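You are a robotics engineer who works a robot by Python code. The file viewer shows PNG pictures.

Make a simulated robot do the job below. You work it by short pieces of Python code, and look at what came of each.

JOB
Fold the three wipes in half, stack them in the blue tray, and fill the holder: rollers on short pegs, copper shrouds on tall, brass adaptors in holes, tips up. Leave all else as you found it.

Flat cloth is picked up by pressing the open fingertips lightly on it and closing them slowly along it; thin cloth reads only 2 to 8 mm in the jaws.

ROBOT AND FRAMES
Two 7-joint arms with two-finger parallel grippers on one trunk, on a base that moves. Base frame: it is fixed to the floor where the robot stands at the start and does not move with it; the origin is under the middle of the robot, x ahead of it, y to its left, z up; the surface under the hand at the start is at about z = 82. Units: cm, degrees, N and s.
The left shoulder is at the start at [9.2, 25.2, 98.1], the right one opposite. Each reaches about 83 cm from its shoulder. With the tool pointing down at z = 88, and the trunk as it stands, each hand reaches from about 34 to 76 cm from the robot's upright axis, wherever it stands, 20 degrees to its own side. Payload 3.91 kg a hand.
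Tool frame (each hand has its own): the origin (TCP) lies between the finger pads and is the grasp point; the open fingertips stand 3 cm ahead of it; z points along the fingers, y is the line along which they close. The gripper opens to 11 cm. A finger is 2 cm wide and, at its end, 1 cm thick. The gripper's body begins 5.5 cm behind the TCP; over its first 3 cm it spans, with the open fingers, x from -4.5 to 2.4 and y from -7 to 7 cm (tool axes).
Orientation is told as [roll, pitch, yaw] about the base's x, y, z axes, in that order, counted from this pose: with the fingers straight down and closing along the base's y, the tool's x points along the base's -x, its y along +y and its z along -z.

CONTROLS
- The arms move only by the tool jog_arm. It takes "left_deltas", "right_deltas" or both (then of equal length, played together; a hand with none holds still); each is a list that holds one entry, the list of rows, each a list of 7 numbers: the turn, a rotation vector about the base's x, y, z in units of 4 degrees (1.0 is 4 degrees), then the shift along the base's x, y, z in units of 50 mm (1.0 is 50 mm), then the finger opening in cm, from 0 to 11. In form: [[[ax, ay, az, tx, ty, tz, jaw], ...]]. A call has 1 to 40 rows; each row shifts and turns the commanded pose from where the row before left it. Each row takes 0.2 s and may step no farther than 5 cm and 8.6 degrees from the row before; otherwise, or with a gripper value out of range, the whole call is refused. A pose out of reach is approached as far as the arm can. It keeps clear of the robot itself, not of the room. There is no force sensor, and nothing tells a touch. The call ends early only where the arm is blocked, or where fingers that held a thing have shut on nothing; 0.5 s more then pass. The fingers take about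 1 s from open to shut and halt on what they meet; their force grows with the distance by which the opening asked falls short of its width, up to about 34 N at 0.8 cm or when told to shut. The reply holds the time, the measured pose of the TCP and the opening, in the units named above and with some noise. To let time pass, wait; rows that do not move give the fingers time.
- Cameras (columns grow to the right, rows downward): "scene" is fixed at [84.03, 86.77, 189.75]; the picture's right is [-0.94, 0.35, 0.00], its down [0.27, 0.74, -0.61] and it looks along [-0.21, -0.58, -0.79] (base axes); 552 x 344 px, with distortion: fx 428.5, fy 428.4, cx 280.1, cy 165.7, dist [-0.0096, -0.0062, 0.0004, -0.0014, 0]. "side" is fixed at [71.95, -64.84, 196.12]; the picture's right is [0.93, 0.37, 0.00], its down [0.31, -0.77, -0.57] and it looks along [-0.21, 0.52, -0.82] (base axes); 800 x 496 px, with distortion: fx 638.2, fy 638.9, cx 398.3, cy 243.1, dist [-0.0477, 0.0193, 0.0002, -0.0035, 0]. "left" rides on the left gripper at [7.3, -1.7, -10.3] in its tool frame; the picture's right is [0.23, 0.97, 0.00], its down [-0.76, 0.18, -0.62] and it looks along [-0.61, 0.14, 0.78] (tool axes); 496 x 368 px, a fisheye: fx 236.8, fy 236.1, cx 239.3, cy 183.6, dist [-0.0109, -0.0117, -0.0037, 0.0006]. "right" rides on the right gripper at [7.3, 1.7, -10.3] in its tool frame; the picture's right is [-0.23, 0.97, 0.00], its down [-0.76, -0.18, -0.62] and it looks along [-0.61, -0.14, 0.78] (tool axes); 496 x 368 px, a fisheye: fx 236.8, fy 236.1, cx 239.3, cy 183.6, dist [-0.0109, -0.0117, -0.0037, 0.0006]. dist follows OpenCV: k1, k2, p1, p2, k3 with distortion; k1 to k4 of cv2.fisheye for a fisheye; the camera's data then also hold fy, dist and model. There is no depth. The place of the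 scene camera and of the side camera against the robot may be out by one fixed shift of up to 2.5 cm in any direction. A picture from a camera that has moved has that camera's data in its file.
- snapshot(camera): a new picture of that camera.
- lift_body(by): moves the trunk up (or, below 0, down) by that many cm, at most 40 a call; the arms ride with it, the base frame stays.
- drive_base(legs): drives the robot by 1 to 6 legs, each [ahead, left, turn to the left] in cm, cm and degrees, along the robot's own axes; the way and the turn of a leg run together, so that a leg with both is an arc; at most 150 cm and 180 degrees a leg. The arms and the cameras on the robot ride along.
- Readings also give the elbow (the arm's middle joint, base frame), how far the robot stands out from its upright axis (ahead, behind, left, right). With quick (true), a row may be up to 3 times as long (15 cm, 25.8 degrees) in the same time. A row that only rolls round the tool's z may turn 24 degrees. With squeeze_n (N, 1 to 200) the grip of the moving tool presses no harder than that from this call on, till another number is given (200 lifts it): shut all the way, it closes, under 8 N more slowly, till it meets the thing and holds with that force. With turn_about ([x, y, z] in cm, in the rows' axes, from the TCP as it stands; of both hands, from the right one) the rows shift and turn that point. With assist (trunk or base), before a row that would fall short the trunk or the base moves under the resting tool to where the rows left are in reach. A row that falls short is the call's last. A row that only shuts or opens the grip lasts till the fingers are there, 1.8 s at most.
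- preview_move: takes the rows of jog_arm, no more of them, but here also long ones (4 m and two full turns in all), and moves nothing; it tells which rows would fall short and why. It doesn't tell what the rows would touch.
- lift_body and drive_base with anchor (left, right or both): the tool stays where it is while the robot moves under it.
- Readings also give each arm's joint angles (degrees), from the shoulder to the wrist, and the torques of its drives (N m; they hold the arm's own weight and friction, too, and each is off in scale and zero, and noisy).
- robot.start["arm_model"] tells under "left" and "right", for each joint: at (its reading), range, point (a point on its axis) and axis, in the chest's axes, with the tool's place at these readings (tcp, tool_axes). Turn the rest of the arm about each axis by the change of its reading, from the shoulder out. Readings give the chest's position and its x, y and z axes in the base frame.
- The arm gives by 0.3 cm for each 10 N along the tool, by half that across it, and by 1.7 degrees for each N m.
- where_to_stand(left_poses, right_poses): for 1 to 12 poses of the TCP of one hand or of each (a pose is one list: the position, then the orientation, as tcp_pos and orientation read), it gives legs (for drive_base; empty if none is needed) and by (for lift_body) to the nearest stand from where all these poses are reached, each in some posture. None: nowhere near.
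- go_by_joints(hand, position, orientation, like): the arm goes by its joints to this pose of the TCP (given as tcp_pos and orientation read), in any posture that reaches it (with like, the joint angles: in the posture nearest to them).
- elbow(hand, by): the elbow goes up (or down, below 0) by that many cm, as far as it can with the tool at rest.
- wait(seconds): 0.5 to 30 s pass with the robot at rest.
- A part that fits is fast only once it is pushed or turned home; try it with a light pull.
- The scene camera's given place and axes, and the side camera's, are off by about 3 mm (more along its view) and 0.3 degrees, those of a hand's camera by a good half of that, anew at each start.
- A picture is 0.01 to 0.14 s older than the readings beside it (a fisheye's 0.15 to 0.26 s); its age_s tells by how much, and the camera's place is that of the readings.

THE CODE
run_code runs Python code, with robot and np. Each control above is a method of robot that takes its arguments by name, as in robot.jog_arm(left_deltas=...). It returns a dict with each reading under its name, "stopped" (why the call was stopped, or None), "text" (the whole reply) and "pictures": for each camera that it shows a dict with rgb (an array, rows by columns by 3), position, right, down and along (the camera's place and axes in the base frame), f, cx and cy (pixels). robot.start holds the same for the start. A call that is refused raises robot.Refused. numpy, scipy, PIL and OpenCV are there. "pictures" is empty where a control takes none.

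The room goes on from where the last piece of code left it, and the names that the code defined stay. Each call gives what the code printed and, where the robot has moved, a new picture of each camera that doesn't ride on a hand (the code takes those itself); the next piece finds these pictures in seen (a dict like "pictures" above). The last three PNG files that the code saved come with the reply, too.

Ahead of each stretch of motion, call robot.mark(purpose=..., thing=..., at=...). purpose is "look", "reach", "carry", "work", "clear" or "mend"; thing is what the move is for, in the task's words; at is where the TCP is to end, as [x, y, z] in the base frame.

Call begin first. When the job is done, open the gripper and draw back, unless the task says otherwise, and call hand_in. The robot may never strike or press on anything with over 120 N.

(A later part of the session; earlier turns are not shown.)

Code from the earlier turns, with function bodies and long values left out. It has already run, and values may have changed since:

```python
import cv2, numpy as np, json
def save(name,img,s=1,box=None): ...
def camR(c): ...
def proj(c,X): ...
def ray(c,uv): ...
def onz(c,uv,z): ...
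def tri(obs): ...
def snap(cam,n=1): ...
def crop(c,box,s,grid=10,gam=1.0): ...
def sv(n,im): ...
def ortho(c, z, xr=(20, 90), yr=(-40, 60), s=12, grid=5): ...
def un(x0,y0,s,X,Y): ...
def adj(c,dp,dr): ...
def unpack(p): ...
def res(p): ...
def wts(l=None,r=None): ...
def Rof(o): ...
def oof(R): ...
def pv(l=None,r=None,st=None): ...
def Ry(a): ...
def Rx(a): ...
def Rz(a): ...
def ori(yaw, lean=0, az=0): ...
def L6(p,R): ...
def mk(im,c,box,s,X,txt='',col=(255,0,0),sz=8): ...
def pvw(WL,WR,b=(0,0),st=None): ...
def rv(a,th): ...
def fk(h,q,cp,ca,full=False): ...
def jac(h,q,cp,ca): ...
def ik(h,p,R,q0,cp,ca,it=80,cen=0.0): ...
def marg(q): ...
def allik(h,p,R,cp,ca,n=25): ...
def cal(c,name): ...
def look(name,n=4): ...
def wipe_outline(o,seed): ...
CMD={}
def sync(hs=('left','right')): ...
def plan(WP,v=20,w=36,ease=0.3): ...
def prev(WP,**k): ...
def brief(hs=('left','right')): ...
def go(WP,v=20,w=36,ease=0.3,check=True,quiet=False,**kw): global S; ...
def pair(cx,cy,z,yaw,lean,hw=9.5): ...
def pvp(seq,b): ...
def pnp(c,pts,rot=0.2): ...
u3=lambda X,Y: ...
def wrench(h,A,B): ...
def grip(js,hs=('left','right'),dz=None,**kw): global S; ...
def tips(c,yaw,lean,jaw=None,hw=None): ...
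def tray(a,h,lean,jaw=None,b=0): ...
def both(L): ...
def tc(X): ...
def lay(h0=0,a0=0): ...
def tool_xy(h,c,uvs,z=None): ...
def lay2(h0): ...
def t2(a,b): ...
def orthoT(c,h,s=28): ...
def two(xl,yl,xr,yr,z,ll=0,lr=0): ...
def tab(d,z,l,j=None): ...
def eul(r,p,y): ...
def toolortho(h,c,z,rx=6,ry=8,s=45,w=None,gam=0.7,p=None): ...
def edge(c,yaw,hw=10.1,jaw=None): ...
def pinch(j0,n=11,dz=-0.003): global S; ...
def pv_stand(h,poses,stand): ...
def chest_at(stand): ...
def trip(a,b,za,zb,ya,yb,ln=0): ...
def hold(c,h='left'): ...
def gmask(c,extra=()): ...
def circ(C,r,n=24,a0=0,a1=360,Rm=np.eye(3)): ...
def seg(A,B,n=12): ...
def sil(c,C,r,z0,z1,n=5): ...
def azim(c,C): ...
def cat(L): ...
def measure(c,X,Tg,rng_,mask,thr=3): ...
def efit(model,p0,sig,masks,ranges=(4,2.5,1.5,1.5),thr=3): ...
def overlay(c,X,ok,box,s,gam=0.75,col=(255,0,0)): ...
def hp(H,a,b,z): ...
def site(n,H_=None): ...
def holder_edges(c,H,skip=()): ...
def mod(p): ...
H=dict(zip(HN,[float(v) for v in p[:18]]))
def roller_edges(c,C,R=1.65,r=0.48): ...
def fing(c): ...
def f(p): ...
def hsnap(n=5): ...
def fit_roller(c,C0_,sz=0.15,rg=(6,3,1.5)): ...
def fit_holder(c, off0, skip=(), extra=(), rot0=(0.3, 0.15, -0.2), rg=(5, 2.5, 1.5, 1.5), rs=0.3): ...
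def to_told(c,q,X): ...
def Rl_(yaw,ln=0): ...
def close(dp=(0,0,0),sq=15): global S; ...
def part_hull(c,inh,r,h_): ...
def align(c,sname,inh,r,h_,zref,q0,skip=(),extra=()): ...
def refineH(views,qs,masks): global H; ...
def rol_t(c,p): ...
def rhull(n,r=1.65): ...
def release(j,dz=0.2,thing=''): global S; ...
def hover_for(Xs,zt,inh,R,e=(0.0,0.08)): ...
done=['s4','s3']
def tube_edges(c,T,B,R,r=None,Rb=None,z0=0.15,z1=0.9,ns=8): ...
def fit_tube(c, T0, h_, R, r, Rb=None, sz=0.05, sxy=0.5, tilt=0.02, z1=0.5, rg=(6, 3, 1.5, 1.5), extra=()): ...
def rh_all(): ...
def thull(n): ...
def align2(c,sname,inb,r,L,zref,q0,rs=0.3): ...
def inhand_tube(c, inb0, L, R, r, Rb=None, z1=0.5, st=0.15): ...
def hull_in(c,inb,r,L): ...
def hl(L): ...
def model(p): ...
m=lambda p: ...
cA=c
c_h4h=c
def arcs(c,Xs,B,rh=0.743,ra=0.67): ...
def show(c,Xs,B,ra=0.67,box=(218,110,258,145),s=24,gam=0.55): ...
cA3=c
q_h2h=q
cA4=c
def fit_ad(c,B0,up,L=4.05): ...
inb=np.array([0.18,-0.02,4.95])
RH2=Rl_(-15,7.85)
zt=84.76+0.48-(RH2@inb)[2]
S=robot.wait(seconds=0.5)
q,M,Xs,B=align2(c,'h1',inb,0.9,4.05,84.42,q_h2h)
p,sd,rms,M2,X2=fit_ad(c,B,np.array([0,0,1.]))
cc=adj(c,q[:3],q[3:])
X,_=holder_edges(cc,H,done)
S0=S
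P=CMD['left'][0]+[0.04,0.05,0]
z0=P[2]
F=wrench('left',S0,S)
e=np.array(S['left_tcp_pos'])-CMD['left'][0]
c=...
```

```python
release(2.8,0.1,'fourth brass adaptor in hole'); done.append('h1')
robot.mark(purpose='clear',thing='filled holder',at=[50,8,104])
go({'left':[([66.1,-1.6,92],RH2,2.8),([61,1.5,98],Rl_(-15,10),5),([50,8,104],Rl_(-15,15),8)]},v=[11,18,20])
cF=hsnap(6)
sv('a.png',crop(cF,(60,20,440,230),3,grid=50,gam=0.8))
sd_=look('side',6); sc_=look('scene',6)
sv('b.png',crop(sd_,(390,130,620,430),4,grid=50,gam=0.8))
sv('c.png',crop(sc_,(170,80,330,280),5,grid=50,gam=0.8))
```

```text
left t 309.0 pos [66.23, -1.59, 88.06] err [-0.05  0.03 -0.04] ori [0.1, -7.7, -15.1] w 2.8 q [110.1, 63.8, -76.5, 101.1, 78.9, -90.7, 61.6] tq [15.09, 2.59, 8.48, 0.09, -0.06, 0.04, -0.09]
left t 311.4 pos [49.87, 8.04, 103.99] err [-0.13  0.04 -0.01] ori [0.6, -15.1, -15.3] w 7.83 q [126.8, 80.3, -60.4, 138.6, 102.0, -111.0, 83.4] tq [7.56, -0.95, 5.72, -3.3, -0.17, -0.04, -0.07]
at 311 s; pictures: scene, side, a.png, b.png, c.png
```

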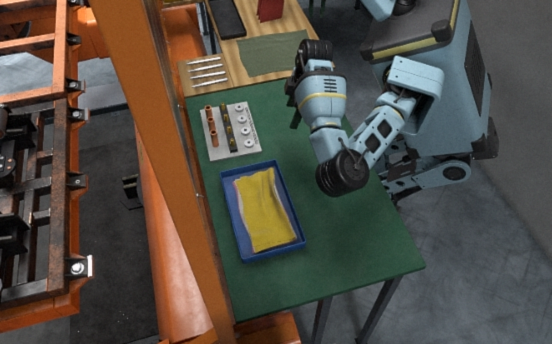

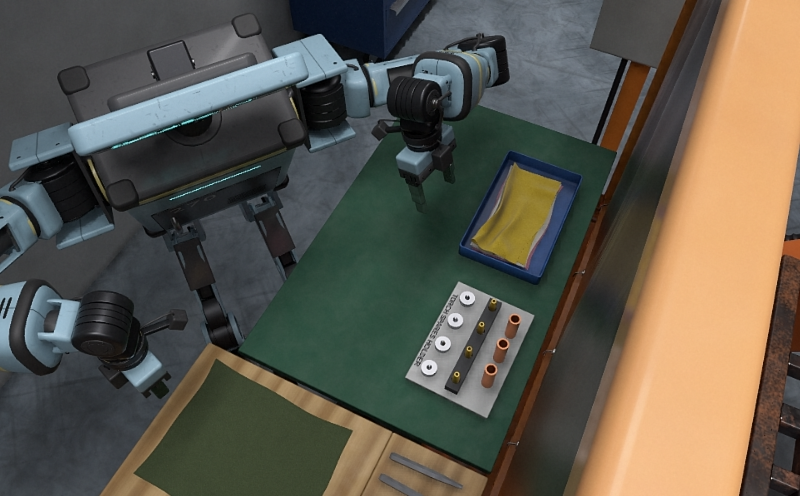

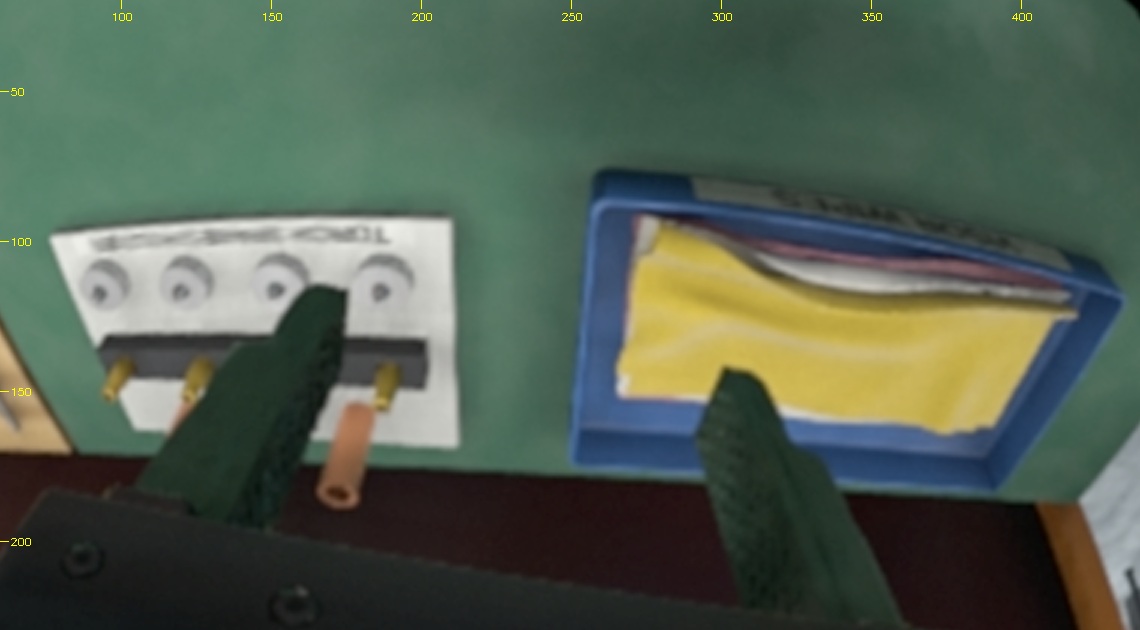

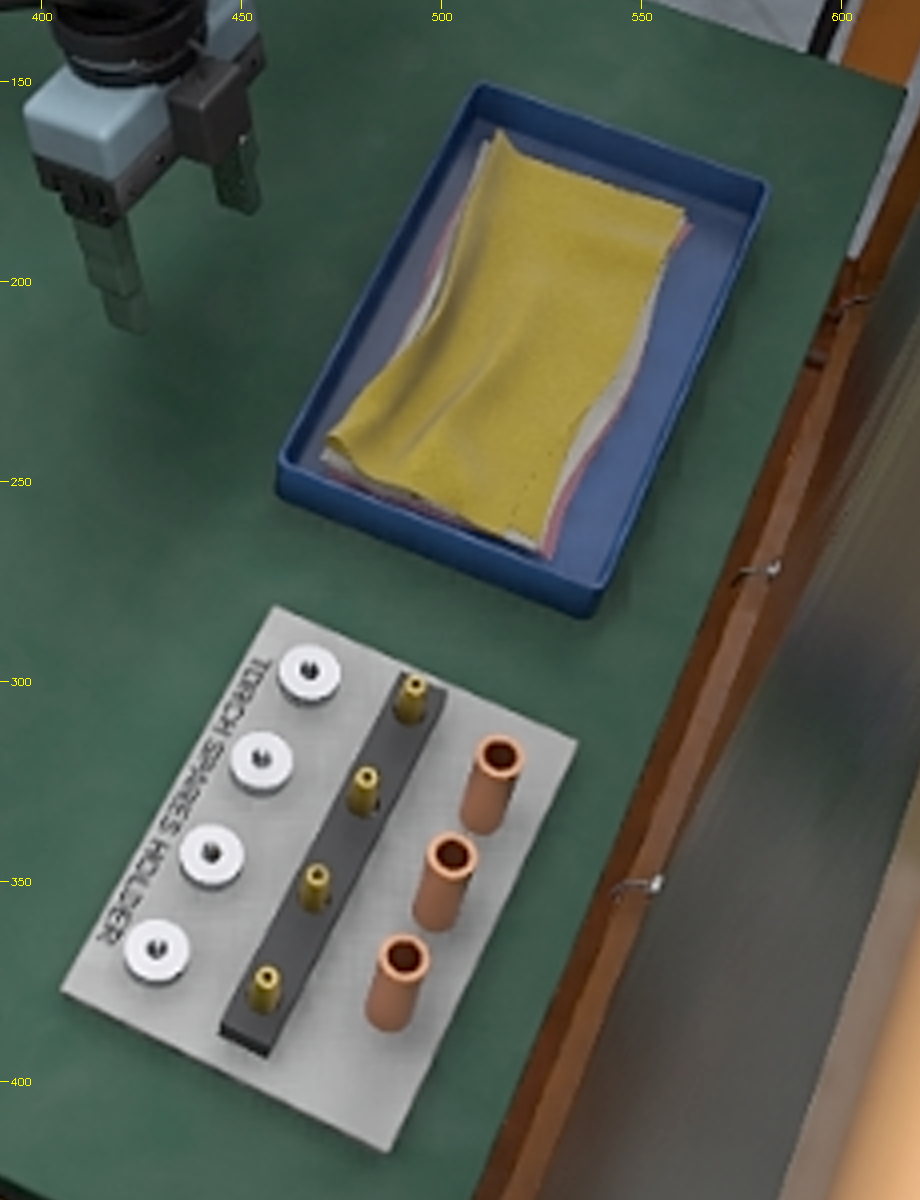

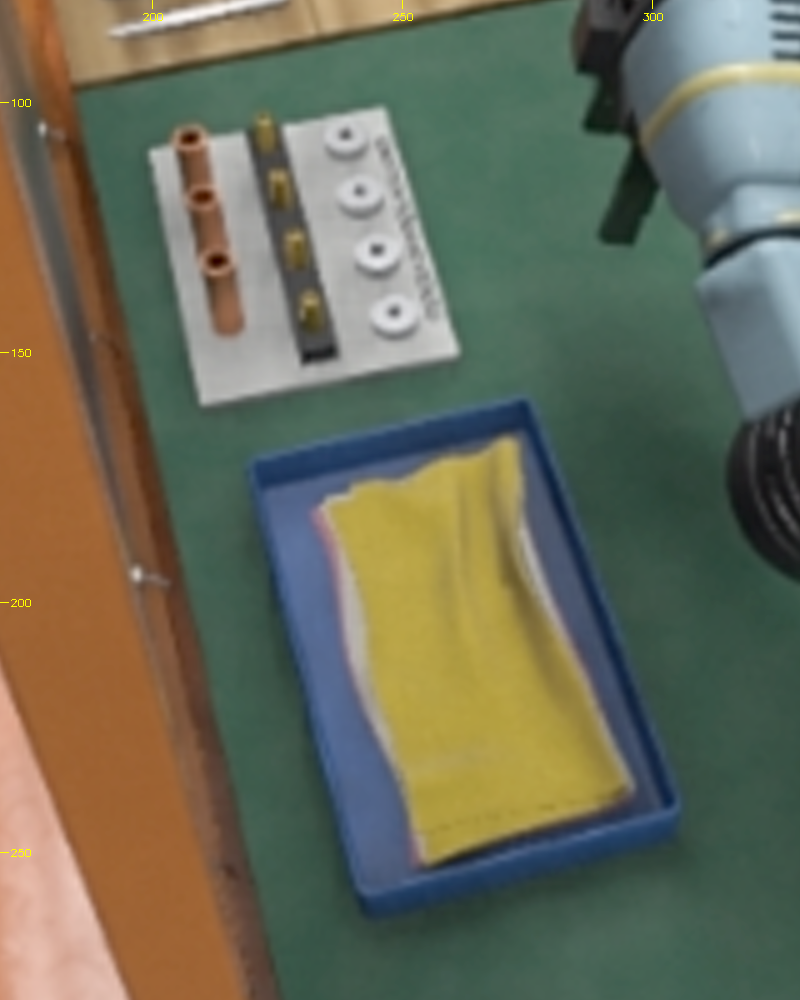

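```python
L=[]
for n in done:
    C=site(n).copy(); r,h_={'s':(1.5,1.2),'t':(1.1,6.2),'h':(0.5,4.05)}[n[0]]
    C[2]=H['zp']+h_; L.append(circ(C,r,12)[0])
X=np.vstack(L)
sv('a.png',overlay(sd_,X,np.ones(len(X),bool),(400,275,545,420),7,gam=0.9))
st=robot.start['pictures']
sv('b.png',np.vstack([st['side']['rgb'],sd_['rgb']]))
sv('c.png',cv2.resize(np.vstack([st['scene']['rgb'],sc_['rgb']]),None,fx=1.5,fy=1.5))
print(S['right_tcp_pos'],S['right_gripper_width'],S['left_tcp_pos'],S['left_gripper_width'])
```

```text
[20.38, -42.64, 98.47] 2.9 [49.87, 8.04, 103.99] 7.83
at 311 s; pictures: a.png, b.png, c.png
```

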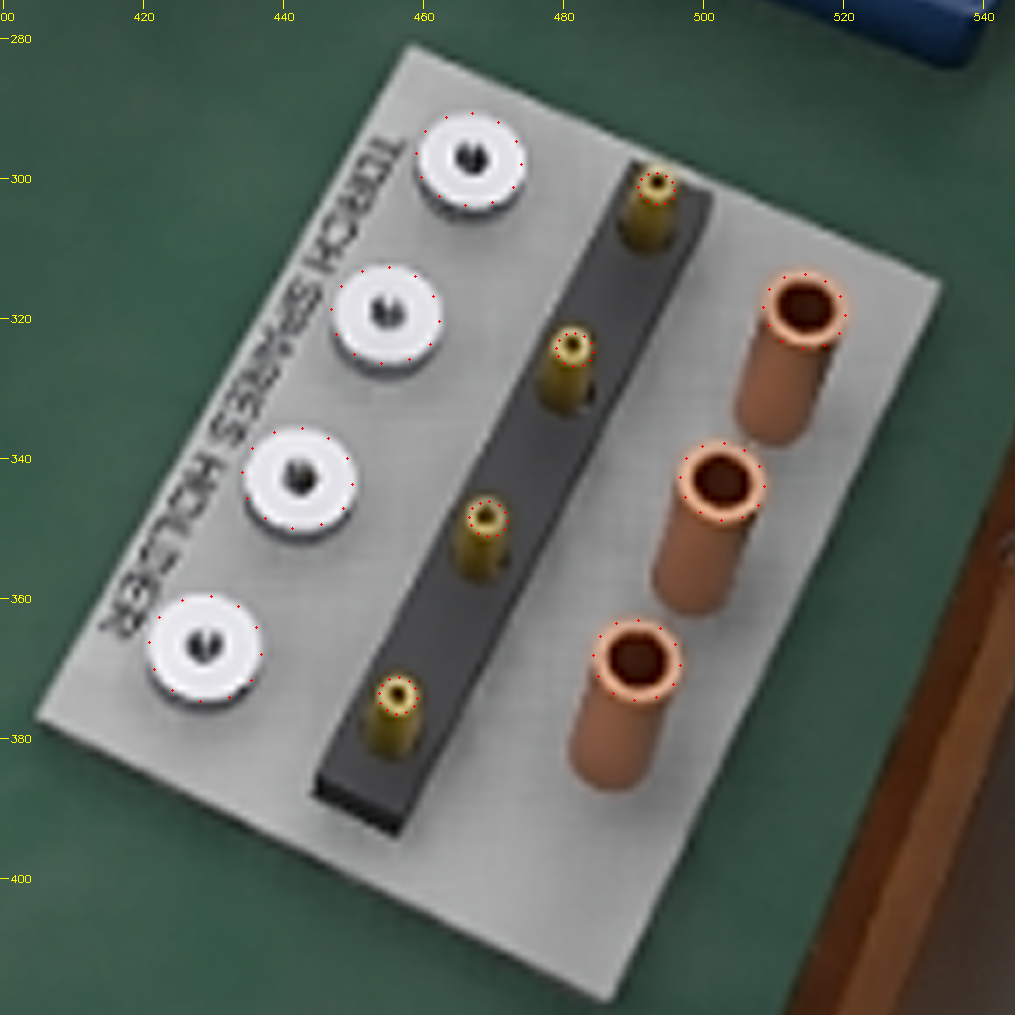

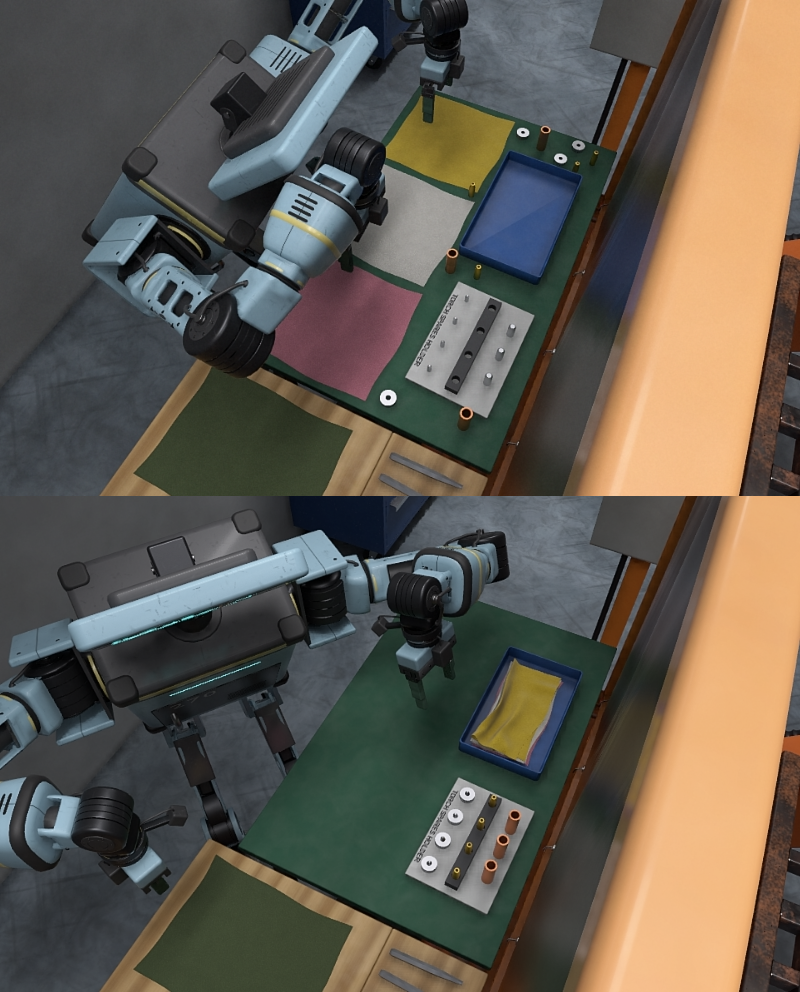

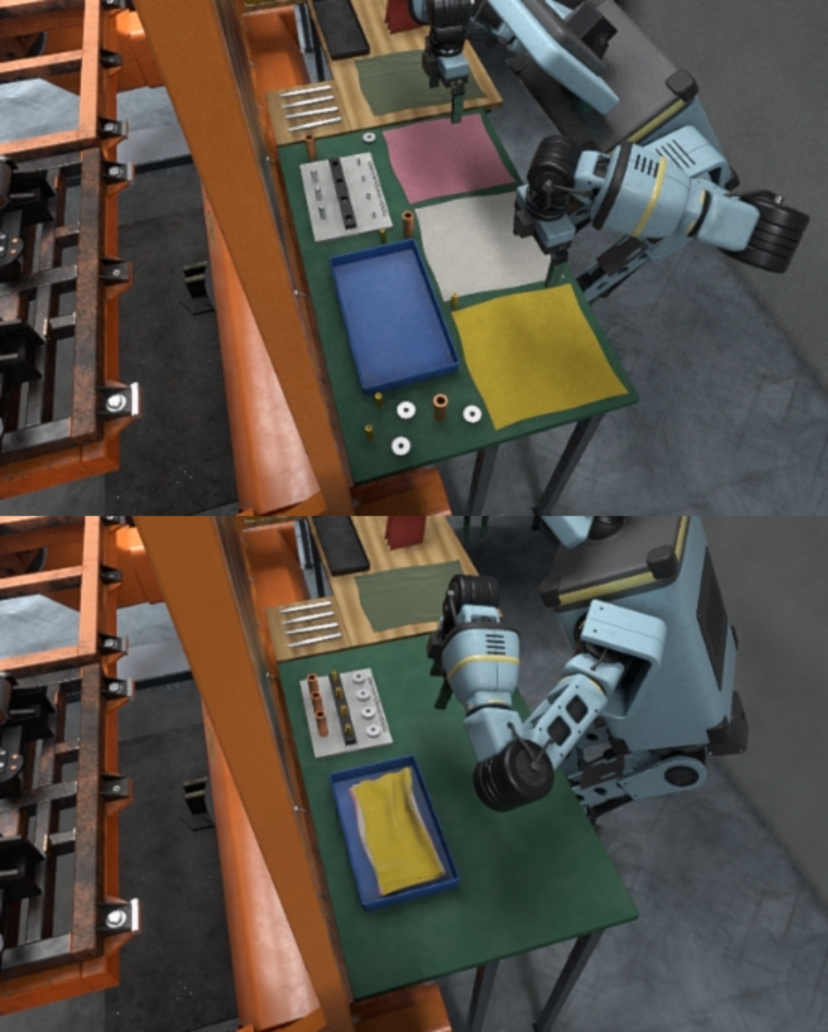

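```python
robot.mark(purpose='clear',thing='right hand, job finished',at=[float(v) for v in S['right_tcp_pos']])
S=robot.jog_arm(right_deltas=[[[0,0,0,0,0,0,8.0]]])
print(S['right_tcp_pos'],S['right_gripper_width'],S['left_tcp_pos'],S['left_gripper_width'],S['stopped'])
```

```text
[20.41, -42.53, 98.5] 7.97 [49.91, 8.02, 103.98] 7.83 None
at 313 s; pictures: scene, side
```

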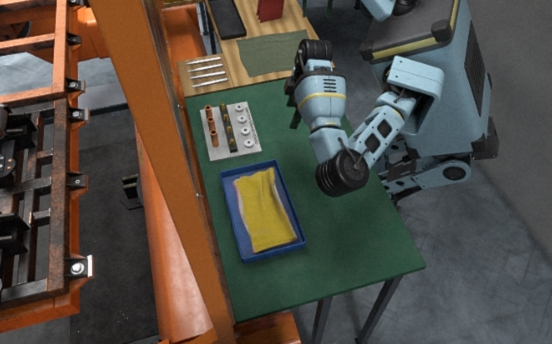

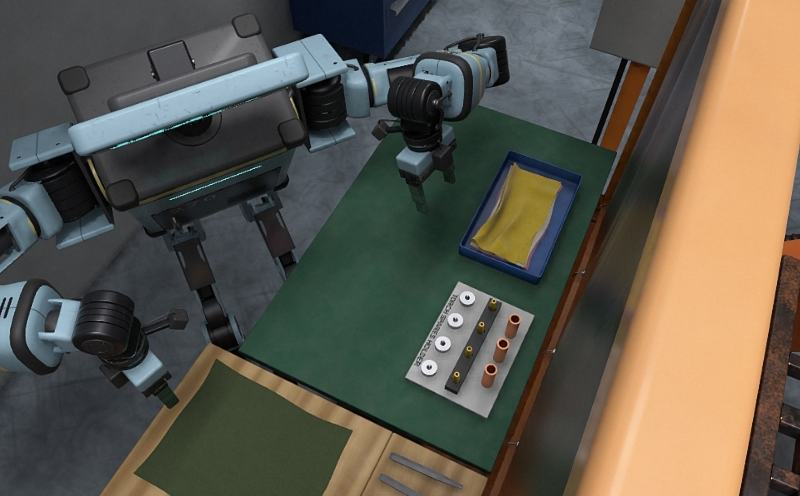

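Request:
hand_in()

```text
Handed in.
```

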